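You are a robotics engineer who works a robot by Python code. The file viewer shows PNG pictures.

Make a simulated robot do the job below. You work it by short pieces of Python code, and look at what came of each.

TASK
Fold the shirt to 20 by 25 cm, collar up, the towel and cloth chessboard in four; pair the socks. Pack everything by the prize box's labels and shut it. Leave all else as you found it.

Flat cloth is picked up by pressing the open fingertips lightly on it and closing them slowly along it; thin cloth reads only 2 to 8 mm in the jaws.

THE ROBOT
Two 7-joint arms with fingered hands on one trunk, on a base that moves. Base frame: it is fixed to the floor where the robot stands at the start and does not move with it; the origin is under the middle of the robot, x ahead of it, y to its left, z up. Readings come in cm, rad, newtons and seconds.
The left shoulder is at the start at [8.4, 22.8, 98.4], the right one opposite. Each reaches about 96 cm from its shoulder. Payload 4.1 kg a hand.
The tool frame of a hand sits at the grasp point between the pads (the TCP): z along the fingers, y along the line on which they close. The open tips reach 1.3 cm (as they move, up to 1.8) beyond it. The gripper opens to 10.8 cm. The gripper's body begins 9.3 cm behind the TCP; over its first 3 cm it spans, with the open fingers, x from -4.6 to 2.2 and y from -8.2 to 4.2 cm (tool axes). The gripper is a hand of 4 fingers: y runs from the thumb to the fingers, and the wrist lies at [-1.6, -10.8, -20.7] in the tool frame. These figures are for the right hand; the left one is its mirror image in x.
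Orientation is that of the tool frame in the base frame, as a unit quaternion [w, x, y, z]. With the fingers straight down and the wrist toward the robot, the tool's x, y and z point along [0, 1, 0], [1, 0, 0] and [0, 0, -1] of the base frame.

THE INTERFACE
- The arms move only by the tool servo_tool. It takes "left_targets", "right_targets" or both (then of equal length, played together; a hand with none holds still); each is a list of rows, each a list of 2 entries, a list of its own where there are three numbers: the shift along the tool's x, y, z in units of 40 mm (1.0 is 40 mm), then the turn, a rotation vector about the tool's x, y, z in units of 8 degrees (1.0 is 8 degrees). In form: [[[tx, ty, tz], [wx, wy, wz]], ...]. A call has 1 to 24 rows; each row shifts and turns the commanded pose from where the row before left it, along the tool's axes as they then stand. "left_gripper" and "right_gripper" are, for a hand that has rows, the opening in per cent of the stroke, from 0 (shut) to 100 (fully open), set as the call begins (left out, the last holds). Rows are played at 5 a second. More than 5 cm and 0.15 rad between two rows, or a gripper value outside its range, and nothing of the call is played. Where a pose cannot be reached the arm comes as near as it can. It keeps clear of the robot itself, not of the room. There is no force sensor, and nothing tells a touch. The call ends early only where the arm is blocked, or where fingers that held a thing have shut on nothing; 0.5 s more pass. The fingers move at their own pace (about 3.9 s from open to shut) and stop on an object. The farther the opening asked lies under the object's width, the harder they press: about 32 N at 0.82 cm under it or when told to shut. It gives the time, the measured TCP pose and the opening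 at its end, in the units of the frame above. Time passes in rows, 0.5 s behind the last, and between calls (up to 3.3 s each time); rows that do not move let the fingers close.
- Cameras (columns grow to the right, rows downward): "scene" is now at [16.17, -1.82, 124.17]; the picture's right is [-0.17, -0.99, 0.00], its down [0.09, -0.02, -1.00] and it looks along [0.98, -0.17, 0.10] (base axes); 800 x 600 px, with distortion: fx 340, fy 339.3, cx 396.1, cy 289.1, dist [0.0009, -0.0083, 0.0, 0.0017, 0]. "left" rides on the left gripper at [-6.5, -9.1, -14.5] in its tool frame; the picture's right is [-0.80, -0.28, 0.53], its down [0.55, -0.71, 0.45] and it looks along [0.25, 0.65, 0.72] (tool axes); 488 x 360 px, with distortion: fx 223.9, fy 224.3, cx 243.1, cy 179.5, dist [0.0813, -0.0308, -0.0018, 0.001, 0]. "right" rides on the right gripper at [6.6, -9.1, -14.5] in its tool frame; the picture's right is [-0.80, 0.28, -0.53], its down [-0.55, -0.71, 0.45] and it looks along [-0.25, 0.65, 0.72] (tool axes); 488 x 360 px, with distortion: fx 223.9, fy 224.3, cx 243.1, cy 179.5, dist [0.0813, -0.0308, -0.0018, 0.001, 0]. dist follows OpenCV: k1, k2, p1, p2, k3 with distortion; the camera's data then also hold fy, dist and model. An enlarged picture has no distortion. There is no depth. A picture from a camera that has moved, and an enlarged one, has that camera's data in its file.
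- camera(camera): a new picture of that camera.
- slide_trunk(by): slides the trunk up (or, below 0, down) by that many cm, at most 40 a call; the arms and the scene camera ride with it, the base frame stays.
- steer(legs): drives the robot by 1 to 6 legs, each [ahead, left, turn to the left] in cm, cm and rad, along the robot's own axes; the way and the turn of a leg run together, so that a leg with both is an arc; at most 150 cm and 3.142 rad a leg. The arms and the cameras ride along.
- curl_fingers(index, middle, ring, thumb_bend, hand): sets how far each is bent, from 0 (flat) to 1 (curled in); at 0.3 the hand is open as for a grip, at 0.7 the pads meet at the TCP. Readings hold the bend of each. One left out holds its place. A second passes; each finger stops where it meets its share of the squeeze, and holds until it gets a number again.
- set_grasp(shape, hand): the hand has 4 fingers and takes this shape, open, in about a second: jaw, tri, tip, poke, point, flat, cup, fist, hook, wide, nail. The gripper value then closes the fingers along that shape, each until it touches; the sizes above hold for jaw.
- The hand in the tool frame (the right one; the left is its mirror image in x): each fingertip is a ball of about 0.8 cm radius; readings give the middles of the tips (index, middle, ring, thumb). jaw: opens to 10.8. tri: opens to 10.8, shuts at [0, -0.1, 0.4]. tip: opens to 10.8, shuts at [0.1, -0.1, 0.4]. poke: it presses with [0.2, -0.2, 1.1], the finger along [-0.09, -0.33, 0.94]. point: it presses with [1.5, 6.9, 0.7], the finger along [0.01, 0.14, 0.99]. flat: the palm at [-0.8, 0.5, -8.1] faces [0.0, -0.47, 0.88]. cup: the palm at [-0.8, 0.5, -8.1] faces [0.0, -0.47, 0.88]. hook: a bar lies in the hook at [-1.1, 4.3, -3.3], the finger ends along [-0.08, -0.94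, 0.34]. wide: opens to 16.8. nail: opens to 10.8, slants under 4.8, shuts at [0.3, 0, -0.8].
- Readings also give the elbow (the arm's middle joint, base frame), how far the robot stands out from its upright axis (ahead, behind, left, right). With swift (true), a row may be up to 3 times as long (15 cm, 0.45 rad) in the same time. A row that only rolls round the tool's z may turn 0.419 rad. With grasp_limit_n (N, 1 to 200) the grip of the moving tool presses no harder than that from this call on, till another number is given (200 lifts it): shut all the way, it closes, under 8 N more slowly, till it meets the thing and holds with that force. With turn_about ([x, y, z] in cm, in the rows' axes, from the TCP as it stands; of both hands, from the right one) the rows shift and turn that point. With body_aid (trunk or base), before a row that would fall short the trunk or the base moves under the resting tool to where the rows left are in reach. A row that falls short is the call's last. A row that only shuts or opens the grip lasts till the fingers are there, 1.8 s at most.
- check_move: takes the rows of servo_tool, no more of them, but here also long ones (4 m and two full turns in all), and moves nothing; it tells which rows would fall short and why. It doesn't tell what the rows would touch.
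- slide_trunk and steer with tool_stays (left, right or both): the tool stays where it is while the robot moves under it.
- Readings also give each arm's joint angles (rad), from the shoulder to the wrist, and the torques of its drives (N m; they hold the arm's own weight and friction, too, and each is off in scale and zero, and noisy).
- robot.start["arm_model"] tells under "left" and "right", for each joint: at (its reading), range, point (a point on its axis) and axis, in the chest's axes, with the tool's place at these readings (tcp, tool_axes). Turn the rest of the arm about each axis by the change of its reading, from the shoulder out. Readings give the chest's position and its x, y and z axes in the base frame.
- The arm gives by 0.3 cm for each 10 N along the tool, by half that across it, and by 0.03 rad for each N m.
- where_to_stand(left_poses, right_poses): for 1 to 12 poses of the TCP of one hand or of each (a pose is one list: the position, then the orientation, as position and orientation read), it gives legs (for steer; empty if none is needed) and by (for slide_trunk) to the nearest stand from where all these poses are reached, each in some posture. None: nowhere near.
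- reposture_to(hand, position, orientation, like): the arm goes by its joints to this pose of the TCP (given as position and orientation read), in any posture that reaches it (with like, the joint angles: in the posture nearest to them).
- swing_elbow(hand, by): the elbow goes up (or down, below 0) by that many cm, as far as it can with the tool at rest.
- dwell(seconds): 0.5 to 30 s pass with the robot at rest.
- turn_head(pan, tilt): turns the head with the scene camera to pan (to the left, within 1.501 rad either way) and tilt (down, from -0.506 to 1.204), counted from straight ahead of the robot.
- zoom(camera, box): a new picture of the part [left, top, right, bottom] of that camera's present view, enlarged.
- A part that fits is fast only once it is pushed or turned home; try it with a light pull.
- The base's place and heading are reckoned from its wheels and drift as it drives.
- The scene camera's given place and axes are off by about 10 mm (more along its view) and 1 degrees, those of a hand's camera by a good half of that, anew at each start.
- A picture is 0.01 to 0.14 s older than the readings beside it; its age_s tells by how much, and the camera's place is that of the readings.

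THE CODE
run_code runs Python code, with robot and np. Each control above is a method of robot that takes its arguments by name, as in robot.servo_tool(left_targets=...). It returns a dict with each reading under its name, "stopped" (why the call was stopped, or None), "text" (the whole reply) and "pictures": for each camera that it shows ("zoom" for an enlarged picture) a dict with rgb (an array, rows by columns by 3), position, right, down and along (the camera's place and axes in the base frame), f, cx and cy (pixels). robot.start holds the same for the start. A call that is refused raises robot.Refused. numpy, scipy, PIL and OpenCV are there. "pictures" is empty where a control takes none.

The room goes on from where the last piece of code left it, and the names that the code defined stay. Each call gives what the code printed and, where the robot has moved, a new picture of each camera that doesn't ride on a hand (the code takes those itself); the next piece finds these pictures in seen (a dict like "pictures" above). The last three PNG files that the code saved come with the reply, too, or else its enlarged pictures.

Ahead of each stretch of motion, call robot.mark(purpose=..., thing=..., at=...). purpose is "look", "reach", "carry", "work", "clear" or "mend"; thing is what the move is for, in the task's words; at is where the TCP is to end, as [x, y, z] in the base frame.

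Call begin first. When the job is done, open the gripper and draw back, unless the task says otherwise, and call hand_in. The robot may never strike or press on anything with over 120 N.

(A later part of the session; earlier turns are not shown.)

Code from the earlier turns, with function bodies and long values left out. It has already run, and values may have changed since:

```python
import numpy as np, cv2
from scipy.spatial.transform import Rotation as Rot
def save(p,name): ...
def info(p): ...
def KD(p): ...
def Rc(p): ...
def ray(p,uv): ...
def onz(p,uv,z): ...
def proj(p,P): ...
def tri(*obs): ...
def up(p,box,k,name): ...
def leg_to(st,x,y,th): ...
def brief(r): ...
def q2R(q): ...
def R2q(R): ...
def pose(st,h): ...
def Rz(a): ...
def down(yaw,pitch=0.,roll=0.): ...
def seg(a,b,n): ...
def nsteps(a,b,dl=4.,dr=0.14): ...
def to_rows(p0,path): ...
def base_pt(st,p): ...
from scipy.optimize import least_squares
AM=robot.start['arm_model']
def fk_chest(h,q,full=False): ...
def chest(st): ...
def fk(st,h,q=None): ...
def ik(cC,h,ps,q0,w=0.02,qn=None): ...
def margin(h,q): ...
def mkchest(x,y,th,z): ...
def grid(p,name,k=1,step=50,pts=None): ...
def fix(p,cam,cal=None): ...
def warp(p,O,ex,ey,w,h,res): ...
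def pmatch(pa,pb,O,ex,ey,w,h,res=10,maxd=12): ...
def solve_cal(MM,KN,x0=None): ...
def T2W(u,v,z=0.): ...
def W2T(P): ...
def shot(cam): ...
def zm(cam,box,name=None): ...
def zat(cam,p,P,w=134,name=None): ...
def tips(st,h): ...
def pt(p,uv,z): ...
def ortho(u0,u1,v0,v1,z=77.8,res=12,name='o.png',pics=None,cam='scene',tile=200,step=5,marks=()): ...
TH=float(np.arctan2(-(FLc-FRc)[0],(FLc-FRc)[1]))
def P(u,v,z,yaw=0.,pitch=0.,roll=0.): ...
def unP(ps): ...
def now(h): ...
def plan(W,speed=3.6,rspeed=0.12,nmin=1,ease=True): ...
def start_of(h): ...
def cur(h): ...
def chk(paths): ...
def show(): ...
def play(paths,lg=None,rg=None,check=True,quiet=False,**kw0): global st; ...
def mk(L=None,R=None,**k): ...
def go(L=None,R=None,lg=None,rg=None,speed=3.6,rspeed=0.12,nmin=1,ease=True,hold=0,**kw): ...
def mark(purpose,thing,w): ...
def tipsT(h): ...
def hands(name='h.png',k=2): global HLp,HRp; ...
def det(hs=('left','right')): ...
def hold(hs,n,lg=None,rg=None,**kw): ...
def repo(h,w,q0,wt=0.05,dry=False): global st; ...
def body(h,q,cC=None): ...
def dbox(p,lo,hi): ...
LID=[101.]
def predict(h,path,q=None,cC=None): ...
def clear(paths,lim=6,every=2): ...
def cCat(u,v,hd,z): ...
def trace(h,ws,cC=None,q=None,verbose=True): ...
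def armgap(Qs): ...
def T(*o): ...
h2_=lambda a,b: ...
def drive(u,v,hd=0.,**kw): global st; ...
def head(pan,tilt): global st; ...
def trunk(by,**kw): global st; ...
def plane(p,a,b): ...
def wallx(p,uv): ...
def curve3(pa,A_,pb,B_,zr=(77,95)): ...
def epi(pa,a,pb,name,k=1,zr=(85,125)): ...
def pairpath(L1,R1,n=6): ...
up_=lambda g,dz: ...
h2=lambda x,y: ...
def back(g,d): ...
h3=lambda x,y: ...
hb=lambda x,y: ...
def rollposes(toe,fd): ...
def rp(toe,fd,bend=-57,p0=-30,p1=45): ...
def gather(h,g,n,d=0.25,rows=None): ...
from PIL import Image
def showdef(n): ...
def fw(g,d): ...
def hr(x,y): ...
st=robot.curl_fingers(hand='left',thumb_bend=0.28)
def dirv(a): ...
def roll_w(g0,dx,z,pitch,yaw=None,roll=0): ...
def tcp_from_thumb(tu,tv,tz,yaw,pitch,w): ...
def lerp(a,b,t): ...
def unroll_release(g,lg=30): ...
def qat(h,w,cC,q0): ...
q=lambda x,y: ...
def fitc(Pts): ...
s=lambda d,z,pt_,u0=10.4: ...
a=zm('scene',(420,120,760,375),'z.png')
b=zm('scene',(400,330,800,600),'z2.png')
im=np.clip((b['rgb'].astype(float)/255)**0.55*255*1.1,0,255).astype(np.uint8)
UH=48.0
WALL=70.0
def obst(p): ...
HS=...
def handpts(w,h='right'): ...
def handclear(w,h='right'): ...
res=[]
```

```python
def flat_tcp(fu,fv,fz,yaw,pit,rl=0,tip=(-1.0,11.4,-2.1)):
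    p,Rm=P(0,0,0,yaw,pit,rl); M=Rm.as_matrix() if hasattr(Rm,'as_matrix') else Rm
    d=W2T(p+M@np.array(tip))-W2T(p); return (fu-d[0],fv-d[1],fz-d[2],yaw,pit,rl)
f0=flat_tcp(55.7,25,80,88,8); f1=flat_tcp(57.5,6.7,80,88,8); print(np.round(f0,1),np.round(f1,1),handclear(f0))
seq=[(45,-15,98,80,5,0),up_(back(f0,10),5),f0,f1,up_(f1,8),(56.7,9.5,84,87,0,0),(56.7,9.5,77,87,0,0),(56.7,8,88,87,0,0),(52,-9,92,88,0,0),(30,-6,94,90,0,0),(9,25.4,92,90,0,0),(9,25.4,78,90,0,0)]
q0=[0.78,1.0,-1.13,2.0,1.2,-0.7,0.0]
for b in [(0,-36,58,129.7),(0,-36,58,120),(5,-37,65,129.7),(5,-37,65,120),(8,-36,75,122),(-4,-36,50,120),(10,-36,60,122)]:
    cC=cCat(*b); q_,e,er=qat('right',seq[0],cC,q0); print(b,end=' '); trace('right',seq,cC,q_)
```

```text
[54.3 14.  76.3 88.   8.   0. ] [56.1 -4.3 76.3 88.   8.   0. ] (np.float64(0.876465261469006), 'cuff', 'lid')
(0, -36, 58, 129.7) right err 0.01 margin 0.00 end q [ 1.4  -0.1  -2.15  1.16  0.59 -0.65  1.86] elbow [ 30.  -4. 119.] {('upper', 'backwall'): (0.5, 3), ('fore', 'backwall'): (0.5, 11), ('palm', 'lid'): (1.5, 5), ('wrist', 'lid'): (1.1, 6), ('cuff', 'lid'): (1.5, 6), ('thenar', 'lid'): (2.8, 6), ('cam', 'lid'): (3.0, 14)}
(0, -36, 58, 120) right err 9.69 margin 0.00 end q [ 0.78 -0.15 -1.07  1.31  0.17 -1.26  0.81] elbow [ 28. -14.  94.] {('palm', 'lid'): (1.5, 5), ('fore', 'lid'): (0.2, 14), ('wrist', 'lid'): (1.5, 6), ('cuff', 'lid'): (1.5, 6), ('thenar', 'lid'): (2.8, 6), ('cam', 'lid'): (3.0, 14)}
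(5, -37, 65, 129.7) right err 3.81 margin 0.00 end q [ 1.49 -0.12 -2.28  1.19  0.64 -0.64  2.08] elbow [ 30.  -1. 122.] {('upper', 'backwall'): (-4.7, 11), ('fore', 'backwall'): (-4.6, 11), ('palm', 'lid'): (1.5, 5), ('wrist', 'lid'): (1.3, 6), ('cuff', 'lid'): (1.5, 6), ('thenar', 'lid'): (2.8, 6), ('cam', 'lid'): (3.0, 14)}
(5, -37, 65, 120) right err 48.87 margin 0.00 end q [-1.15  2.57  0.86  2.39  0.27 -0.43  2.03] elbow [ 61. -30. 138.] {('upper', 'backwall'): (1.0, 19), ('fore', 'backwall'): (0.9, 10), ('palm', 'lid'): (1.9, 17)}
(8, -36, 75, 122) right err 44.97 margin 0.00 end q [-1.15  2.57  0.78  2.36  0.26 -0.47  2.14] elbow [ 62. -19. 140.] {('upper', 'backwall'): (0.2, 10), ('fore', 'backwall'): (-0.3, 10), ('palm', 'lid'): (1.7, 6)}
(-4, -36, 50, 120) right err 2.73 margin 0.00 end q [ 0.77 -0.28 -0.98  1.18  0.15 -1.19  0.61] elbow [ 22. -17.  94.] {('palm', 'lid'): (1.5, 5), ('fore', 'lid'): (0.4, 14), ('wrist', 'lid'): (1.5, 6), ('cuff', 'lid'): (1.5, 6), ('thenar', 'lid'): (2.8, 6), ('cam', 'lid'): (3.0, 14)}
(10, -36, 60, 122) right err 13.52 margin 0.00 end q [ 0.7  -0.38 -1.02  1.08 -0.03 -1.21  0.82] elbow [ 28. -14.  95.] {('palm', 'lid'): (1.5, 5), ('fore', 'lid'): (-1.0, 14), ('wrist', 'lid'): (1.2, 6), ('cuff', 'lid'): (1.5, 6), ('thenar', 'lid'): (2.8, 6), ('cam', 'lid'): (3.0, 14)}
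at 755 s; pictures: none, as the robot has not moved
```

```python
print(cur('left'),cur('right'))
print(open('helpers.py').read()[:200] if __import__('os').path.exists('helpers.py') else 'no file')
import os
print(os.getcwd(), os.listdir('.')[:50])
for n in ['P','mk','plan','chk','clear','play','go','mark','trace','cCat','qat','ik','handclear','flat_tcp','repo','drive','leg_to','obst','armgap']:
    try:
        showdef(n)
    except Exception as e:
        print(n,'ERR',e)
```

```text
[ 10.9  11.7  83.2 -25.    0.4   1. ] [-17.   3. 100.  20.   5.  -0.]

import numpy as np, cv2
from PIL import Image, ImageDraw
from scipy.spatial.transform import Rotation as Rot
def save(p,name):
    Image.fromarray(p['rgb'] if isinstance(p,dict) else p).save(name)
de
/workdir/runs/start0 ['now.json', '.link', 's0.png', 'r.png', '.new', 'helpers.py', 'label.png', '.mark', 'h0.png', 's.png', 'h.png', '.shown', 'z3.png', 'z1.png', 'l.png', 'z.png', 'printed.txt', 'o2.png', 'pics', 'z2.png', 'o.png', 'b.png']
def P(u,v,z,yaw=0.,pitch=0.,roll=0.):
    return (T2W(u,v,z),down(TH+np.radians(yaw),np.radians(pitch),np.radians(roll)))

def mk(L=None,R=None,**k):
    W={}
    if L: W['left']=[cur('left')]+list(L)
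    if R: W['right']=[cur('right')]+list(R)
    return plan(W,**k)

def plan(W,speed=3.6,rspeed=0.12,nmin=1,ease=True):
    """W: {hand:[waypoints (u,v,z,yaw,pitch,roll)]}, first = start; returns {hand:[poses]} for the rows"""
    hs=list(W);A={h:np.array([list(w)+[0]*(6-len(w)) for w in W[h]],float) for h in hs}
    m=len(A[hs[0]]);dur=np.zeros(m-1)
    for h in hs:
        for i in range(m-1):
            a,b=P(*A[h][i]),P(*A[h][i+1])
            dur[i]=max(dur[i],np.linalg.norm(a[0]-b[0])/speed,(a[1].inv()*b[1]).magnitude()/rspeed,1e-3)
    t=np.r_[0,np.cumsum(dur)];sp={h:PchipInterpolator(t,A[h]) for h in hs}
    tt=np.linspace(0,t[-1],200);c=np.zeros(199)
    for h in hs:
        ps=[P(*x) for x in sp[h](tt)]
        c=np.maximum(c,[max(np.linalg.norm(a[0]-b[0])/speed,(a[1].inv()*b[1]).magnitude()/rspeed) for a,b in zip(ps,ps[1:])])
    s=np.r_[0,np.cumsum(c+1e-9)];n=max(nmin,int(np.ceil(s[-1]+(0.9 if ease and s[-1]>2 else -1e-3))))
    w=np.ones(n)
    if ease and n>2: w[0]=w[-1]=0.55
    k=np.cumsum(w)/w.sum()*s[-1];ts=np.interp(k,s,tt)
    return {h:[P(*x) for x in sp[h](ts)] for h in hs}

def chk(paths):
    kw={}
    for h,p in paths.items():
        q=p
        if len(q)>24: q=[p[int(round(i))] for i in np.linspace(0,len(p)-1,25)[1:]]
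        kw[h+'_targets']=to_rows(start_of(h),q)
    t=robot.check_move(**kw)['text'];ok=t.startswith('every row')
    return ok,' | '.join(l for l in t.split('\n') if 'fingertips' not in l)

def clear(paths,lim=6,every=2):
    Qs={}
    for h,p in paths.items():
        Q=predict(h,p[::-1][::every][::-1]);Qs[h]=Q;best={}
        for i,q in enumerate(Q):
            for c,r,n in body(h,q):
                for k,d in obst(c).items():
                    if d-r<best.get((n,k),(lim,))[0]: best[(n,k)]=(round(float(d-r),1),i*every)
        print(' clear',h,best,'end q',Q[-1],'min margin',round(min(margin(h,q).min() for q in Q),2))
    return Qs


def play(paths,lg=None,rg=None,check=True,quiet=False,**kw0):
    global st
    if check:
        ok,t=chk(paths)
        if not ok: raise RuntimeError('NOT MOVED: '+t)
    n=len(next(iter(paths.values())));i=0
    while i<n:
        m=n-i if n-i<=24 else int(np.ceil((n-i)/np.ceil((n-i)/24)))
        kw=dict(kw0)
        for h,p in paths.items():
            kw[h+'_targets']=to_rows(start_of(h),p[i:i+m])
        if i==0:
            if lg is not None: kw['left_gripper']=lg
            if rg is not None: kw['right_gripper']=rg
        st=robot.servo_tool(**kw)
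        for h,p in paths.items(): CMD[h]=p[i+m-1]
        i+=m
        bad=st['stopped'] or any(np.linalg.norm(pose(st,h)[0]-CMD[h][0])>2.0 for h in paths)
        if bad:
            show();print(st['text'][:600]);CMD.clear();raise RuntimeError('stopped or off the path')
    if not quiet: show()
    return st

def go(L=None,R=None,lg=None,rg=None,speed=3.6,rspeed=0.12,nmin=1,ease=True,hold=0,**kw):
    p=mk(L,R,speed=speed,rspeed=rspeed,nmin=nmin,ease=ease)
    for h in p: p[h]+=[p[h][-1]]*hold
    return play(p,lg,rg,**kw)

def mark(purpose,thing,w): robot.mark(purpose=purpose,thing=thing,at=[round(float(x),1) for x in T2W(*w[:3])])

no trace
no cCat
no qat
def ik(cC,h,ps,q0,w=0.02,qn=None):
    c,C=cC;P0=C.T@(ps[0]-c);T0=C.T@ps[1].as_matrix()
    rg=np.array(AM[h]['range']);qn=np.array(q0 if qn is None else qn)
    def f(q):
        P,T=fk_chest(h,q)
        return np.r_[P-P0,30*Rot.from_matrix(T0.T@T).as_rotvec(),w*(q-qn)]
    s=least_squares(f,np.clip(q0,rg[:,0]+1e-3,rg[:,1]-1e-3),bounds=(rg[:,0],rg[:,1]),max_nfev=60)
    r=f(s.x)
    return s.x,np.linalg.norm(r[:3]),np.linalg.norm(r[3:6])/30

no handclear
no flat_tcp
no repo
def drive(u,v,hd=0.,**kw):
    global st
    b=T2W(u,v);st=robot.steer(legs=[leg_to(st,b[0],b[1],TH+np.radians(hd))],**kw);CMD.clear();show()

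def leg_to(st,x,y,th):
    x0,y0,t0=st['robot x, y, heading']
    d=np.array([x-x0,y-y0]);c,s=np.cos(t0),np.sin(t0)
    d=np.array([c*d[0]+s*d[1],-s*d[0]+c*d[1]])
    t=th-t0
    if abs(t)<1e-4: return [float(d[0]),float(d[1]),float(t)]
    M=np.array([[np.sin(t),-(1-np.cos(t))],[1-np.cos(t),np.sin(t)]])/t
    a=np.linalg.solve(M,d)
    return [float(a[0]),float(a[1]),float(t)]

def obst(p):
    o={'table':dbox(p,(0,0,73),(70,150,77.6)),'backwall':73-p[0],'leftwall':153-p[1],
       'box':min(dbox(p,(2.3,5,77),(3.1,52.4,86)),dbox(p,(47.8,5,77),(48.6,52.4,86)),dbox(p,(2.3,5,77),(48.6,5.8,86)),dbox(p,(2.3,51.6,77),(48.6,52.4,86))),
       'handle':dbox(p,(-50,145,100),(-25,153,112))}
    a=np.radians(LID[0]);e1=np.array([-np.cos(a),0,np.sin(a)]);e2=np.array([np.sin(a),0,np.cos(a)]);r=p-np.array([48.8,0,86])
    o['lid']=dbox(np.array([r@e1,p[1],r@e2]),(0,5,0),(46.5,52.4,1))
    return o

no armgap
at 755 s; pictures: none, as the robot has not moved
```

```python
import inspect
for n in ['body','predict','fk_chest','down','dbox','margin']:
    showdef(n)
print(st.keys())
S=shot('scene');save(S,'s.png')
```

```text
dict_keys(['stopped', 'text', 'time_s', 'left_position', 'left_orientation', 'left_width', 'left_shape', 'left_bend', 'left_fingertips', 'left_joint angles', 'left_joint torques', 'left_elbow', 'right_position', 'right_orientation', 'right_width', 'right_shape', 'right_bend', 'right_fingertips', 'right_joint angles', 'right_joint torques', 'right_elbow', "left joints allow a turn about the tool's z of", "right joints allow a turn about the tool's z of", 'trunk travel left (down, up)', 'robot x, y, heading', 'stands out', 'chest position', 'chest axes', 'head pan, tilt', 'pictures'])
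at 755 s; pictures: s.png
```

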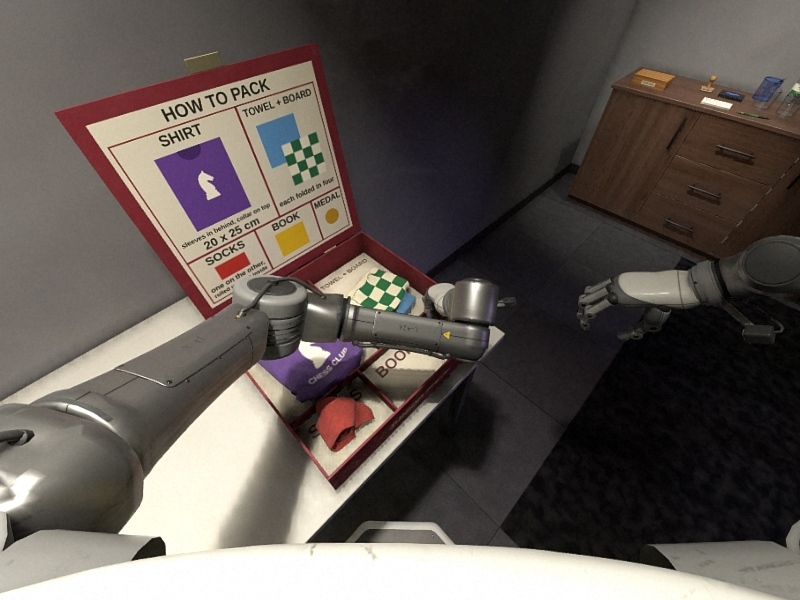

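```python
print(st['stands out'],st['chest position'],st['trunk travel left (down, up)'],st['left_joint angles'],st['right_joint angles'])
cC=chest(st)
Pp,Tt,pts,ax=fk_chest('left',np.array(st['left_joint angles']),True)
print(np.round([W2T(cC[0]+cC[1]@p) for p in pts],1))
print(np.linalg.norm(pts[3]-pts[1]),np.linalg.norm(pts[5]-pts[3]))
c2=cCat(0,-41,5,129.7);print(c2)
print(flat_tcp(56,24,80,90,15))
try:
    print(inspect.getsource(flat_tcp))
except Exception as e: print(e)
import dis
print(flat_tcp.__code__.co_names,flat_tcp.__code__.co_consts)
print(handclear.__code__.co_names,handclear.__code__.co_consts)
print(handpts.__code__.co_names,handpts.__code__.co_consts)
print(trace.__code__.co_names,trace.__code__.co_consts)
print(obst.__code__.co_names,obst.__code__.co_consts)
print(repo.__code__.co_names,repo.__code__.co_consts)
```

```text
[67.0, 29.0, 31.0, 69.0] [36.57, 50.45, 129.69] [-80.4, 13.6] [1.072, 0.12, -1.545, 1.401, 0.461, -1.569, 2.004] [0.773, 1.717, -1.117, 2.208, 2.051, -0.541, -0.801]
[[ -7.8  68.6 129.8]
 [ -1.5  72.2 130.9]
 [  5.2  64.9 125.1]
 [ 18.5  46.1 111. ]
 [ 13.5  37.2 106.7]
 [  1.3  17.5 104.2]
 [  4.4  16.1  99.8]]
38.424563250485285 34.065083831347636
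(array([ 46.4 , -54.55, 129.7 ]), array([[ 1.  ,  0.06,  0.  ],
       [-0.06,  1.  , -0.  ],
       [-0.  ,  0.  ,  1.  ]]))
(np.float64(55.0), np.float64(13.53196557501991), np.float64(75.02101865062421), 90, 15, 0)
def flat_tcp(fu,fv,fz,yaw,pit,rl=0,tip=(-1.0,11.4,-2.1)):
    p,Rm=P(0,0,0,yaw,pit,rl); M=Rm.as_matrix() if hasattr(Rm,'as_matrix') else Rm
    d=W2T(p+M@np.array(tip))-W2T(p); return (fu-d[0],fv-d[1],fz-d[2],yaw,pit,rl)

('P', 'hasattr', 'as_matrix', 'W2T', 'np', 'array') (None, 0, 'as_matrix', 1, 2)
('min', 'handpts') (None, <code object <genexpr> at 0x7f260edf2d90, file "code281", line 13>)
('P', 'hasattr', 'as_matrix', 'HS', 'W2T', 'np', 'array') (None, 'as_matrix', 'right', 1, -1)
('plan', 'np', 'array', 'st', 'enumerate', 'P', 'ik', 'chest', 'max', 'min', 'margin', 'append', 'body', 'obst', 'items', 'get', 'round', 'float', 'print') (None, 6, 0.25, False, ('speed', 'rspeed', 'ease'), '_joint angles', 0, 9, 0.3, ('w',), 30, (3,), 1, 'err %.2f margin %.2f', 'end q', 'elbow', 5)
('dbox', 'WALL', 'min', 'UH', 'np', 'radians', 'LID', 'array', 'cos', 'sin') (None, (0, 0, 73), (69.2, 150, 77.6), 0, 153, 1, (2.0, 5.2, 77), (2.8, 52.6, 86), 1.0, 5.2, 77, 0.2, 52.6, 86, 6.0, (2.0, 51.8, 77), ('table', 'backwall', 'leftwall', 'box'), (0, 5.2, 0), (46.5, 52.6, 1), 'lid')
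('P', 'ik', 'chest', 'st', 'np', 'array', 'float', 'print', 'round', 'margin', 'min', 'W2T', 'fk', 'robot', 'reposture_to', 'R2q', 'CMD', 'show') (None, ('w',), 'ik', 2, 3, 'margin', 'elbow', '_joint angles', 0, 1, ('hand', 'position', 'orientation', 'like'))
at 755 s; pictures: none, as the robot has not moved
```

```python
def ftL(fu,fv,fz,yaw,pit,rl=0,tip=(1.0,11.4,-2.1)): return tuple(float(x) for x in flat_tcp(fu,fv,fz,yaw,pit,rl,tip))
def manifold(h,ps,cC,n=14,seed=0):
    rng=np.random.default_rng(seed);rg=np.array(AM[h]['range']);out=[]
    for i in range(n):
        q0=rg[:,0]+(rg[:,1]-rg[:,0])*(0.15+0.7*rng.random(7))
        q,e,er=ik(cC,h,ps,q0,w=0.02)
        if e<0.15 and er<0.01: out.append(q)
    return out
def info(h,q,cC):
    Pp,Tt,pts,ax=fk_chest(h,q,True);el=W2T(cC[0]+cC[1]@pts[3]);best={}
    for c,r,n in body(h,q,cC):
        for k,d in obst(c).items():
            if d-r<best.get((n,k),5): best[(n,k)]=round(float(d-r),1)
    return np.round(q,2),'m%.2f'%margin(h,q).min(),np.round(el),best
K={'drag0':ftL(56,24,80,90,15),'drag1':ftL(56,4,80,90,15),'grasp':(56.5,7.5,77.3,87,0,0),'place':(10.5,25.4,78,90,0,0)}
for stand in [(0,-41,10,129.7)]:
    cC=cCat(*stand)
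    for k,w in K.items():
        print(stand,k,np.round(w,1))
        for q in sorted(manifold('left',P(*w),cC),key=lambda q:q[2]): print('   ',*info('left',q,cC))
```

```text
(0, -41, 10, 129.7) drag0 [57.  13.5 75.  90.  15.   0. ]
    [ 0.97  0.68 -1.46  0.93 -2.54  1.43 -0.95] m0.33 [ 32.   6. 115.] {('fore', 'lid'): -2.8, ('wrist', 'lid'): 3.2, ('cuff', 'box'): 4.1, ('cuff', 'lid'): 1.9, ('palm', 'table'): 4.2, ('palm', 'box'): 3.8, ('palm', 'lid'): 2.7, ('thenar', 'table'): 1.6, ('cam', 'backwall'): 3.6}
    [ 0.8   0.68 -1.44  1.16  0.46 -1.55  2.4 ] m0.46 [ 27.   7. 109.] {('fore', 'lid'): 3.3, ('wrist', 'lid'): 3.5, ('cuff', 'box'): 4.1, ('cuff', 'lid'): 1.9, ('palm', 'table'): 4.2, ('palm', 'box'): 3.8, ('palm', 'lid'): 2.7, ('thenar', 'table'): 1.6, ('cam', 'backwall'): 3.6}
    [ 0.95  0.68 -1.39  0.94 -2.59  1.45 -0.98] m0.27 [ 31.   6. 114.] {('fore', 'lid'): -2.8, ('wrist', 'lid'): 3.2, ('cuff', 'box'): 4.1, ('cuff', 'lid'): 1.9, ('palm', 'table'): 4.2, ('palm', 'box'): 3.8, ('palm', 'lid'): 2.7, ('thenar', 'table'): 1.6, ('cam', 'backwall'): 3.6}
    [ 0.55  0.47 -0.78  1.03 -0.09 -1.57  2.03] m0.44 [ 23.   1. 101.] {('fore', 'lid'): 4.9, ('wrist', 'lid'): 2.9, ('cuff', 'box'): 4.1, ('cuff', 'lid'): 1.9, ('palm', 'table'): 4.2, ('palm', 'box'): 3.8, ('palm', 'lid'): 2.7, ('thenar', 'table'): 1.6, ('cam', 'backwall'): 3.6}
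    [ 0.55  0.47 -0.78  1.03 -0.09 -1.57  2.03] m0.44 [ 23.   1. 101.] {('fore', 'lid'): 4.9, ('wrist', 'lid'): 2.9, ('cuff', 'box'): 4.1, ('cuff', 'lid'): 1.9, ('palm', 'table'): 4.2, ('palm', 'box'): 3.8, ('palm', 'lid'): 2.7, ('thenar', 'table'): 1.6, ('cam', 'backwall'): 3.6}
    [ 0.54 -0.05  0.41  0.85 -1.15 -1.18  1.58] m0.35 [ 25. -15.  98.] {('wrist', 'lid'): 2.3, ('cuff', 'box'): 4.1, ('cuff', 'lid'): 1.9, ('palm', 'table'): 4.2, ('palm', 'box'): 3.8, ('palm', 'lid'): 2.7, ('thenar', 'table'): 1.6, ('cam', 'backwall'): 3.6}
    [ 0.63 -0.17  0.8   0.83 -1.48 -1.02  1.54] m0.23 [ 27. -19. 100.] {('wrist', 'lid'): 2.2, ('cuff', 'box'): 4.1, ('cuff', 'lid'): 1.9, ('palm', 'table'): 4.2, ('palm', 'box'): 3.8, ('palm', 'lid'): 2.7, ('thenar', 'table'): 1.6, ('cam', 'backwall'): 3.6}
    [ 0.69 -0.26  1.06  1.29  1.76  0.92 -2.11] m0.14 [ 28. -22. 101.] {('fore', 'lid'): -0.4, ('wrist', 'lid'): 1.9, ('cuff', 'box'): 4.1, ('cuff', 'lid'): 1.9, ('palm', 'table'): 4.2, ('palm', 'box'): 3.8, ('palm', 'lid'): 2.7, ('thenar', 'table'): 1.6, ('cam', 'backwall'): 3.6}
    [ 0.94 -0.29  1.72  0.89 -2.29 -0.66  1.67] m0.11 [ 33. -23. 106.] {('wrist', 'lid'): 2.4, ('cuff', 'box'): 4.1, ('cuff', 'lid'): 1.9, ('palm', 'table'): 4.2, ('palm', 'box'): 3.8, ('palm', 'lid'): 2.7, ('thenar', 'table'): 1.6, ('cam', 'backwall'): 3.6}
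    [ 1.06 -0.28  2.01  0.94 -2.61 -0.56  1.8 ] m0.12 [ 35. -23. 108.] {('wrist', 'lid'): 2.6, ('cuff', 'box'): 4.1, ('cuff', 'lid'): 1.9, ('palm', 'table'): 4.2, ('palm', 'box'): 3.8, ('palm', 'lid'): 2.7, ('thenar', 'table'): 1.6, ('cam', 'backwall'): 3.6}
    [ 1.38 -0.    2.57  1.   -0.21  0.48 -1.14] m0.00 [ 42. -16. 119.] {('fore', 'lid'): 3.1, ('wrist', 'lid'): 2.9, ('cuff', 'box'): 4.1, ('cuff', 'lid'): 1.9, ('palm', 'table'): 4.2, ('palm', 'box'): 3.8, ('palm', 'lid'): 2.7, ('thenar', 'table'): 1.6, ('cam', 'backwall'): 3.6}
    [ 1.29 -0.18  2.57  1.14  2.74 -0.39  2.37] m0.00 [ 39. -22. 115.] {('wrist', 'lid'): 3.5, ('cuff', 'box'): 4.1, ('cuff', 'lid'): 1.9, ('palm', 'table'): 4.2, ('palm', 'box'): 3.8, ('palm', 'lid'): 2.7, ('thenar', 'table'): 1.6, ('cam', 'backwall'): 3.6}
(0, -41, 10, 129.7) drag1 [57.  -6.5 75.  90.  15.   0. ]
    [ 1.09  0.39 -1.63  0.98 -2.37  1.66 -0.7 ] m0.35 [ 37.  -5. 114.] {('cam', 'backwall'): 3.6}
    [ 1.07  0.4  -1.57  0.99 -2.43  1.68 -0.72] m0.33 [ 37.  -4. 113.] {('cam', 'backwall'): 3.6}
    [ 0.72  0.35 -1.25  1.19  0.27 -1.89  2.43] m0.12 [ 29.  -4. 103.] {('cam', 'backwall'): 3.6}
    [ 0.58  0.22 -0.93  1.1  -0.1  -1.87  2.2 ] m0.14 [25. -8. 99.] {('cam', 'backwall'): 3.6}
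    [ 0.51  0.1  -0.67  1.03 -0.4  -1.8   2.04] m0.21 [ 24. -12.  97.] {('cam', 'backwall'): 3.6}
    [ 0.45 -0.17 -0.12  0.93 -0.97 -1.57  1.82] m0.23 [ 22. -21.  97.] {('cam', 'backwall'): 3.6}
    [ 0.41 -0.14  0.03  1.31  2.11  1.62 -1.71] m0.26 [ 21. -19.  96.] {('cam', 'backwall'): 3.6}
    [ 0.47 -0.32  0.22  0.91 -1.28 -1.41  1.75] m0.08 [ 23. -26.  98.] {('cam', 'backwall'): 3.6}
    [ 0.51 -0.4   0.44  0.9  -1.47 -1.31  1.74] m0.00 [ 23. -28.  99.] {('cam', 'backwall'): 3.6}
    [ 1.5  -0.37  2.57  1.11 -0.05  0.66 -1.04] m0.00 [ 39. -31. 120.] {('cam', 'backwall'): 3.6}
(0, -41, 10, 129.7) grasp [56.5  7.5 77.3 87.   0.   0. ]
    [ 1.    0.8  -1.44  1.15 -2.32  1.36 -1.  ] m0.54 [ 30.   9. 118.] {('fore', 'lid'): -2.8, ('wrist', 'lid'): 2.5, ('cuff', 'lid'): 1.8, ('palm', 'box'): 3.5, ('palm', 'lid'): 1.5, ('cam', 'backwall'): 4.6}
    [ 0.94  0.8  -1.31  1.17 -2.41  1.41 -1.04] m0.46 [ 29.  10. 116.] {('fore', 'lid'): -2.9, ('wrist', 'lid'): 2.4, ('cuff', 'lid'): 1.8, ('palm', 'box'): 3.5, ('palm', 'lid'): 1.5, ('cam', 'backwall'): 4.6}
    [ 0.65  0.7  -1.06  1.39  0.42 -1.61  2.19] m0.39 [ 23.   8. 107.] {('wrist', 'lid'): 2.6, ('cuff', 'lid'): 1.8, ('palm', 'box'): 3.5, ('palm', 'lid'): 1.5, ('cam', 'backwall'): 4.6}
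    [ 0.52  0.55 -0.76  1.33  0.17 -1.66  1.98] m0.35 [ 21.   4. 102.] {('wrist', 'lid'): 2.3, ('cuff', 'lid'): 1.8, ('palm', 'box'): 3.5, ('palm', 'lid'): 1.5, ('cam', 'backwall'): 4.6}
    [ 0.47 -0.05  0.23  1.15 -0.74 -1.42  1.34] m0.35 [ 23. -15.  97.] {('wrist', 'lid'): 1.6, ('cuff', 'lid'): 1.8, ('palm', 'box'): 3.5, ('palm', 'lid'): 1.5, ('cam', 'backwall'): 4.6}
    [ 0.5  -0.11  0.36  1.13 -0.84 -1.36  1.28] m0.29 [ 24. -17.  97.] {('wrist', 'lid'): 1.6, ('cuff', 'lid'): 1.8, ('palm', 'box'): 3.5, ('palm', 'lid'): 1.5, ('cam', 'backwall'): 4.6}
    [ 0.6  -0.28  0.89  1.49  2.15  1.21 -2.39] m0.13 [ 26. -22.  99.] {('fore', 'lid'): 0.2, ('wrist', 'lid'): 1.8, ('cuff', 'lid'): 1.8, ('palm', 'box'): 3.5, ('palm', 'lid'): 1.5, ('cam', 'backwall'): 4.6}
    [ 0.81 -0.36  1.16  1.1  -1.38 -0.98  1.1 ] m0.04 [ 30. -26. 104.] {('wrist', 'lid'): 1.6, ('cuff', 'lid'): 1.8, ('palm', 'box'): 3.5, ('palm', 'lid'): 1.5, ('cam', 'backwall'): 4.6}
    [ 1.17 -0.37  1.94  1.11 -1.92 -0.63  1.14] m0.03 [ 36. -27. 112.] {('wrist', 'lid'): 1.6, ('cuff', 'lid'): 1.9, ('palm', 'box'): 3.5, ('palm', 'lid'): 1.5, ('cam', 'backwall'): 4.6}
    [ 1.34 -0.3   2.34  1.15 -2.33 -0.44  1.31] m0.10 [ 39. -26. 116.] {('wrist', 'lid'): 1.6, ('cuff', 'lid'): 1.8, ('palm', 'box'): 3.5, ('palm', 'lid'): 1.5, ('cam', 'backwall'): 4.6}
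    [ 1.34 -0.3   2.36  1.15 -2.35 -0.43  1.32] m0.11 [ 39. -26. 116.] {('wrist', 'lid'): 1.6, ('cuff', 'lid'): 1.9, ('palm', 'box'): 3.5, ('palm', 'lid'): 1.5, ('cam', 'backwall'): 4.6}
(0, -41, 10, 129.7) place [10.5 25.4 78.  90.   0.   0. ]
    [ 0.88  1.58 -2.51  1.99 -0.07 -0.96 -3.  ] m0.00 [  6.  22. 131.] {('palm', 'box'): 2.7}
    [ 0.62  1.63 -1.82  1.95 -2.81  0.97 -0.4 ] m0.05 [  4.  22. 131.] {('palm', 'box'): 2.7}
    [-0.36  1.57 -0.97  2.02  0.05 -1.05  2.75] m0.26 [ -8.  21. 128.] {('palm', 'box'): 2.7}
    [-0.11  1.62 -0.93  1.94 -2.76  1.02 -0.68] m0.11 [ -4.  22. 129.] {('palm', 'box'): 2.7}
    [-0.69  1.27 -0.39  2.    0.07 -1.14  2.32] m0.46 [-17.  16. 121.] {('palm', 'box'): 2.7}
    [ 0.55 -0.13  1.73  1.95 -0.33 -1.14 -0.3 ] m0.27 [ 23. -16.  96.] {('palm', 'box'): 2.7}
    [ 0.7  -0.06  1.91  1.94 -0.34 -1.1  -0.49] m0.34 [ 27. -14.  99.] {('palm', 'box'): 2.7}
    [ 0.77 -0.01  2.01  1.94 -0.34 -1.08 -0.6 ] m0.39 [ 29. -12. 101.] {('palm', 'box'): 2.7}
    [ 0.95  0.16  2.25  1.93 -0.34 -1.03 -0.91] m0.32 [ 33.  -7. 107.] {('palm', 'box'): 2.7}
    [ 1.15  0.49  2.57  1.93 -0.31 -0.97 -1.43] m0.00 [ 35.   3. 117.] {('palm', 'box'): 2.7}
at 755 s; pictures: none, as the robot has not moved
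```

```python
RT=Rot.from_rotvec([0,0,TH])
def lidpose(al,r=36,vin=7.2,t=20,ro=90,off=0.5,uh=48.,zh=86.):
    a=np.radians(al);e1=np.array([-np.cos(a),0,np.sin(a)]);e2=np.array([np.sin(a),0,np.cos(a)]);ev=np.array([0,1.,0])
    d=np.sin(np.radians(ro))*ev-np.cos(np.radians(ro))*e1;tt=np.radians(t)
    z=np.cos(tt)*d-np.sin(tt)*e2;y=np.sin(tt)*d+np.cos(tt)*e2;x=np.cross(y,z)
    p=np.array([uh,vin,zh])+r*e1+off*e2
    return (T2W(*p),RT*Rot.from_matrix(np.c_[x,y,z]))
def seqtrace(h,poses,cC,q,lids=None,skip=()):
    worst=0;mm=9;best={};Q=[]
    for i,ps in enumerate(poses):
        q,e,er=ik(cC,h,ps,q,w=0.3)
        q,e,er=ik(cC,h,ps,q,w=0.05)
        worst=max(worst,e+30*er);mm=min(mm,margin(h,q).min());Q.append(q)
        if lids is not None: LID[0]=lids[i]
        for c,r,n in body(h,q,cC):
            for k,d in obst(c).items():
                if (n,k) not in skip and d-r<best.get((n,k),4): best[(n,k)]=round(float(d-r),1)
    LID[0]=101
    return Q,round(worst,2),round(mm,2),best
def interp_poses(ps,n):
    from scipy.spatial.transform import Slerp
    out=[]
    for a,b in zip(ps,ps[1:]):
        sl=Slerp([0,1],Rot.concatenate([a[1],b[1]]))
        for t in np.linspace(0,1,n+1)[1:]: out.append((a[0]+(b[0]-a[0])*t,sl(t)))
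    return out
Wseq=[ftL(50,-8,95,90,15),ftL(56,2,85,92,15),ftL(56,23.5,80,92,15),ftL(56.5,3,80,90,15),(57,3,86,88,0,4),(57,7,77.3,88,0,4),(56,-9,88,88,0,0),(35,-6,95,88,0,0),(11,22,95,90,0,0),(10.5,25.4,78,90,0,0),(10.5,20,98,80,10,0)]
q0=np.array([0.8,0.4,-1.3,1.3,0.4,-1.6,2.2])
for stand in [(0,-42,10,129.7),(0,-42,25,129.7),(5,-45,35,129.7),(5,-48,20,129.7),(10,-50,35,129.7),(0,-46,15,129.7),(5,-45,35,120),(5,-48,20,120)]:
    cC=cCat(*stand)
    ps=interp_poses([P(*w) for w in Wseq],3)
    Q,e,m,b=seqtrace('left',ps,cC,q0)
    print(stand,'book: err',e,'margin',m,{k:v for k,v in b.items() if k[0] in('upper','fore','wrist')})
    print('    q drag0',np.round(Q[5],2),'place',np.round(Q[26],2))
    for t,ro in[(20,90),(20,65)]:
        als=np.linspace(101,3,9);ps=interp_poses([P(*Wseq[-1]),lidpose(101,vin=-5,t=t,ro=ro)],6)
        Q2,e2,m2,b2=seqtrace('left',ps,cC,Q[-1])
        Q3,e3,m3,b3=seqtrace('left',[lidpose(a,t=t,ro=ro) for a in als],cC,Q2[-1],als)
        print('    lid',t,ro,'to:',e2,m2,'arc:',e3,m3,np.round(Q3[0],2),np.round(Q3[-1],2),{k:v for k,v in b3.items() if k[0] in('upper','fore','wrist')})
```

```text
(0, -42, 10, 129.7) book: err 5.15 margin 0.0 {('fore', 'lid'): 3.3, ('fore', 'box'): 3.8}
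    q drag0 [ 1.05  0.68 -1.93  1.18  0.84 -1.39  2.63] place [-0.38  0.15  0.56  1.95 -0.15 -1.28  0.87]
    lid 20 90 to: 0.98 0.0 arc: 0.0 0.11 [ 0.64  0.   -0.03  1.63 -1.3  -1.44 -0.86] [-0.66  0.23 -0.29  1.75 -1.78 -1.67  2.01] {}
    lid 20 65 to: 1.64 0.0 arc: 7.06 0.0 [ 0.92 -0.19  0.35  1.59 -1.26 -1.56 -1.01] [-0.86  0.33 -0.21  1.79 -1.97 -1.31  2.35] {}
(0, -42, 25, 129.7) book: err 0.72 margin 0.0 {}
    q drag0 [ 1.09  0.24 -1.92  0.71  0.84 -1.31  2.37] place [-0.25  1.11 -0.52  1.95  0.12 -1.28  1.95]
    lid 20 90 to: 2.9 0.0 arc: 26.82 0.0 [ 2.02  0.43 -2.36  1.77  0.99 -1.75  0.88] [-0.26  0.55 -0.84  1.71 -1.52 -2.01  1.88] {}
    lid 20 65 to: 0.0 0.0 arc: 1.17 0.0 [ 0.99 -0.06 -0.24  1.36 -0.83 -1.85 -0.68] [-0.63  0.45 -0.4   1.79 -1.94 -1.26  2.23] {}
(5, -45, 35, 129.7) book: err 0.0 margin 0.0 {}
    q drag0 [ 1.11  0.13 -1.97  0.65  0.81 -1.25  2.31] place [ 0.81  1.4  -1.94  1.89  0.18 -0.99  2.58]
    lid 20 90 to: 0.89 0.0 arc: 26.35 0.0 [ 2.04  0.35 -2.31  1.78  0.92 -1.72  0.87] [-0.13  0.68 -1.01  1.71 -1.42 -2.01  1.94] {}
    lid 20 65 to: 1.56 0.0 arc: 4.76 0.0 [ 2.16  0.44 -2.24  1.75  1.24 -1.38  0.8 ] [-0.53  0.62 -0.5   1.77 -1.87 -1.24  2.27] {}
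(5, -48, 20, 129.7) book: err 1.78 margin 0.0 {}
    q drag0 [ 1.08  0.59 -1.96  1.1   0.78 -1.32  2.54] place [-0.53  1.01 -0.15  1.84  0.15 -1.09  1.74]
    lid 20 90 to: 3.81 0.0 arc: 25.57 0.0 [ 2.04  0.68 -2.49  2.01  0.87 -1.76  0.99] [-0.42  0.71 -0.73  1.74 -1.39 -2.01  2.07] {}
    lid 20 65 to: 2.94 0.0 arc: 6.71 0.0 [ 1.82  0.98 -1.93  1.97  0.94 -1.78  0.7 ] [-0.74  0.63 -0.35  1.75 -1.8  -1.38  2.38] {}
(10, -50, 35, 129.7) book: err 0.0 margin 0.0 {}
    q drag0 [ 1.12  0.34 -1.99  0.93  0.75 -1.26  2.42] place [ 0.32  1.45 -1.33  1.78  0.19 -0.88  2.28]
    lid 20 90 to: 0.45 0.0 arc: 23.87 0.0 [ 2.04  0.5  -2.37  1.93  0.81 -1.72  0.93] [-0.16  0.84 -1.02  1.73 -1.3  -2.01  2.1 ] {}
    lid 20 65 to: 0.0 0.0 arc: 4.43 0.0 [ 1.8   0.75 -1.82  1.88  0.88 -1.74  0.62] [-0.55  0.79 -0.51  1.73 -1.77 -1.31  2.4 ] {}
(0, -46, 15, 129.7) book: err 1.53 margin 0.0 {}
    q drag0 [ 1.04  0.58 -1.89  0.98  0.81 -1.32  2.48] place [-0.19  1.55 -1.    1.9   0.15 -0.96  2.57]
    lid 20 90 to: 0.0 0.0 arc: 0.0 0.16 [ 0.74  0.36 -0.46  1.58 -0.88 -1.75 -0.63] [-0.5   0.49 -0.49  1.73 -1.56 -1.84  1.98] {}
    lid 20 65 to: 19.97 0.0 arc: 12.5 0.0 [-1.15  2.57  1.06  2.01  0.94 -1.52  0.64] [-0.51  0.86 -0.8   1.77 -1.5  -1.83  2.26] {('fore', 'lid'): 1.7}
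(5, -45, 35, 120) book: err 4.7 margin 0.0 {}
    q drag0 [ 1.34  0.34 -2.    1.14  0.91 -1.41  2.44] place [-0.16  1.11 -0.33  2.09  0.27 -1.42  1.63]
    lid 20 90 to: 0.0 0.0 arc: 0.0 0.06 [ 1.02  0.02 -0.53  1.46 -0.89 -1.72 -0.78] [-0.34  0.57 -0.67  2.02 -1.63 -1.69  1.67] {('upper', 'table'): 3.9}
    lid 20 65 to: 4.12 0.0 arc: 8.89 0.0 [ 1.99  0.62 -1.78  1.7   1.08 -1.75  0.49] [-0.64  0.62 -0.37  2.08 -1.8  -1.09  2.07] {}
(5, -48, 20, 120) book: err 9.05 margin 0.0 {('fore', 'lid'): 3.4}
    q drag0 [ 1.27  0.75 -2.01  1.43  0.86 -1.42  2.58] place [ 1.25  1.83 -2.57  2.04  0.07 -0.8   2.76]
    lid 20 90 to: 20.43 0.0 arc: 21.1 0.0 [-1.15  2.57  1.07  2.11  0.55 -1.75  0.44] [-0.49  0.81 -0.65  2.06 -1.44 -2.01  1.83] {('fore', 'lid'): 1.3, ('wrist', 'lid'): 2.2}
    lid 20 65 to: 16.97 0.0 arc: 12.78 0.0 [-1.15  2.57  1.28  1.99  0.98 -1.66  0.45] [-0.88  0.68 -0.24  2.06 -1.72 -1.29  2.22] {('fore', 'lid'): 1.8}
at 755 s; pictures: none, as the robot has not moved
```

```python
def ik2(cC,h,ps,q0,w=0.3,wl=0.35):
    c,C=cC;P0=C.T@(ps[0]-c);T0=C.T@ps[1].as_matrix()
    rg=np.array(AM[h]['range']);q0=np.clip(q0,rg[:,0]+1e-3,rg[:,1]-1e-3)
    def f(q):
        Pq,Tq=fk_chest(h,q);m=np.minimum(q-rg[:,0],rg[:,1]-q)
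        return np.r_[3*(Pq-P0),90*Rot.from_matrix(T0.T@Tq).as_rotvec(),w*(q-q0),wl*np.maximum(0,0.5-m)*4]
    s=least_squares(f,q0,bounds=(rg[:,0],rg[:,1]),max_nfev=60);r=f(s.x)
    return s.x,np.linalg.norm(r[:3])/3,np.linalg.norm(r[3:6])/90
def seqtrace(h,poses,cC,q,lids=None,skip=()):
    worst=0;mm=9;best={};Q=[]
    for i,ps in enumerate(poses):
        q,e,er=ik2(cC,h,ps,q)
        worst=max(worst,e+30*er);mm=min(mm,margin(h,q).min());Q.append(q)
        if lids is not None: LID[0]=lids[i]
        for c,r,n in body(h,q,cC):
            for k,d in obst(c).items():
                if (n,k) not in skip and d-r<best.get((n,k),5): best[(n,k)]=round(float(d-r),1)
    LID[0]=101
    return Q,round(worst,2),round(mm,2),best
for stand in [(5,-45,35,129.7),(10,-50,35,129.7),(8,-48,42,129.7),(12,-48,45,129.7),(8,-47,35,124)]:
    cC=cCat(*stand)
    ps=interp_poses([P(*w) for w in Wseq],3)
    Q,e,m,b=seqtrace('left',ps,cC,q0)
    print(stand,'book: err',e,'margin',m,{k:v for k,v in b.items() if k[0] in('upper','fore','wrist')})
    print('    q drag0',np.round(Q[5],2),'grasp',np.round(Q[14],2),'place',np.round(Q[26],2))
    for t,ro in[(20,90),(20,70)]:
        als=np.linspace(101,3,9)
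        Q3,e3,m3,b3=seqtrace('right',[lidpose(a,t=t,ro=ro) for a in als],cC,np.array([0.6,0.3,-0.2,1.5,0.5,0,0]),als)
        print('    lid R',t,ro,'arc:',e3,m3,np.round(Q3[0],2),np.round(Q3[-1],2),{k:v for k,v in b3.items() if k[0] in('upper','fore','wrist')})
```

```text
(5, -45, 35, 129.7) book: err 0.01 margin 0.0 {('wrist', 'lid'): 4.4}
    q drag0 [ 1.14  0.12 -2.06  0.67  0.89 -1.23  2.35] grasp [ 1.22  0.28 -1.88  1.03  0.98 -1.28  2.25] place [ 0.73  1.41 -1.83  1.9   0.18 -1.    2.53]
    lid R 20 90 arc: 0.0 0.2 [ 0.65 -0.04 -0.47  1.74  0.11 -0.76  1.95] [ 0.6  -0.2  -1.67  0.93 -1.75 -0.96  2.52] {}
    lid R 20 70 arc: 0.01 0.04 [ 0.82  0.02 -0.45  1.77  0.32 -1.2   1.88] [ 0.46 -0.36 -1.71  0.78 -1.56 -1.23  2.26] {}
(10, -50, 35, 129.7) book: err 0.17 margin 0.0 {('wrist', 'lid'): 4.4}
    q drag0 [ 1.1   0.34 -1.95  0.92  0.72 -1.27  2.4 ] grasp [ 1.19  0.46 -1.87  1.21  0.89 -1.27  2.28] place [ 0.69  1.48 -1.84  1.77  0.14 -0.81  2.53]
    lid R 20 90 arc: 0.61 0.0 [ 0.71 -0.1  -0.6   1.61 -0.08 -0.71  2.17] [ 0.45 -0.4  -1.38  0.67 -2.2  -0.82  2.68] {}
    lid R 20 70 arc: 6.07 0.0 [ 0.9  -0.01 -0.6   1.67  0.23 -1.14  2.05] [ 0.34 -0.4  -1.5   0.77 -1.84 -1.01  2.26] {}
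(8, -48, 42, 129.7) book: err 0.03 margin 0.06 {('wrist', 'lid'): 4.2}
    q drag0 [ 1.11 -0.03 -2.12  0.44  0.93 -1.12  2.21] grasp [ 1.21  0.19 -1.86  0.93  0.94 -1.24  2.14] place [ 0.95  1.32 -2.03  1.78  0.21 -0.89  2.51]
    lid R 20 90 arc: 0.0 0.17 [ 0.6  -0.04 -0.43  1.78 -0.   -0.79  2.  ] [ 0.63 -0.24 -1.67  0.85 -1.65 -1.04  2.49] {}
    lid R 20 70 arc: 0.61 0.0 [ 0.78  0.02 -0.4   1.82  0.22 -1.26  1.9 ] [ 0.42 -0.4  -1.54  0.68 -1.67 -1.21  2.27] {}
(12, -48, 45, 129.7) book: err 0.01 margin 0.01 {('wrist', 'lid'): 4.3}
    q drag0 [ 1.16  0.1  -2.06  0.78  0.78 -1.23  2.36] grasp [ 1.23  0.23 -1.9   1.1   0.9  -1.27  2.23] place [ 0.95  1.33 -2.05  1.78  0.17 -0.85  2.5 ]
    lid R 20 90 arc: 0.01 0.12 [ 0.54 -0.05 -0.47  1.87 -0.11 -0.85  2.06] [ 0.59 -0.28 -1.68  0.81 -1.63 -1.08  2.44] {}
    lid R 20 70 arc: 2.41 0.0 [ 0.73  0.02 -0.44  1.92  0.13 -1.33  1.96] [ 0.39 -0.4  -1.54  0.71 -1.66 -1.23  2.21] {}
(8, -47, 35, 124) book: err 4.29 margin 0.0 {('fore', 'lid'): 4.4, ('wrist', 'lid'): 4.4}
    q drag0 [ 1.24  0.38 -1.99  1.13  0.81 -1.38  2.46] grasp [ 1.34  0.46 -1.92  1.34  1.01 -1.32  2.34] place [ 0.9   1.57 -2.    1.99  0.19 -0.93  2.52]
    lid R 20 90 arc: 0.0 0.15 [ 0.77 -0.05 -0.53  1.75  0.04 -0.86  2.11] [ 0.68 -0.25 -1.7   1.03 -1.55 -0.97  2.35] {}
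    lid R 20 70 arc: 0.4 0.0 [ 0.95  0.02 -0.49  1.76  0.32 -1.29  2.  ] [ 0.37 -0.4  -1.54  0.89 -1.7  -1.09  2.11] {}
at 755 s; pictures: none, as the robot has not moved
```

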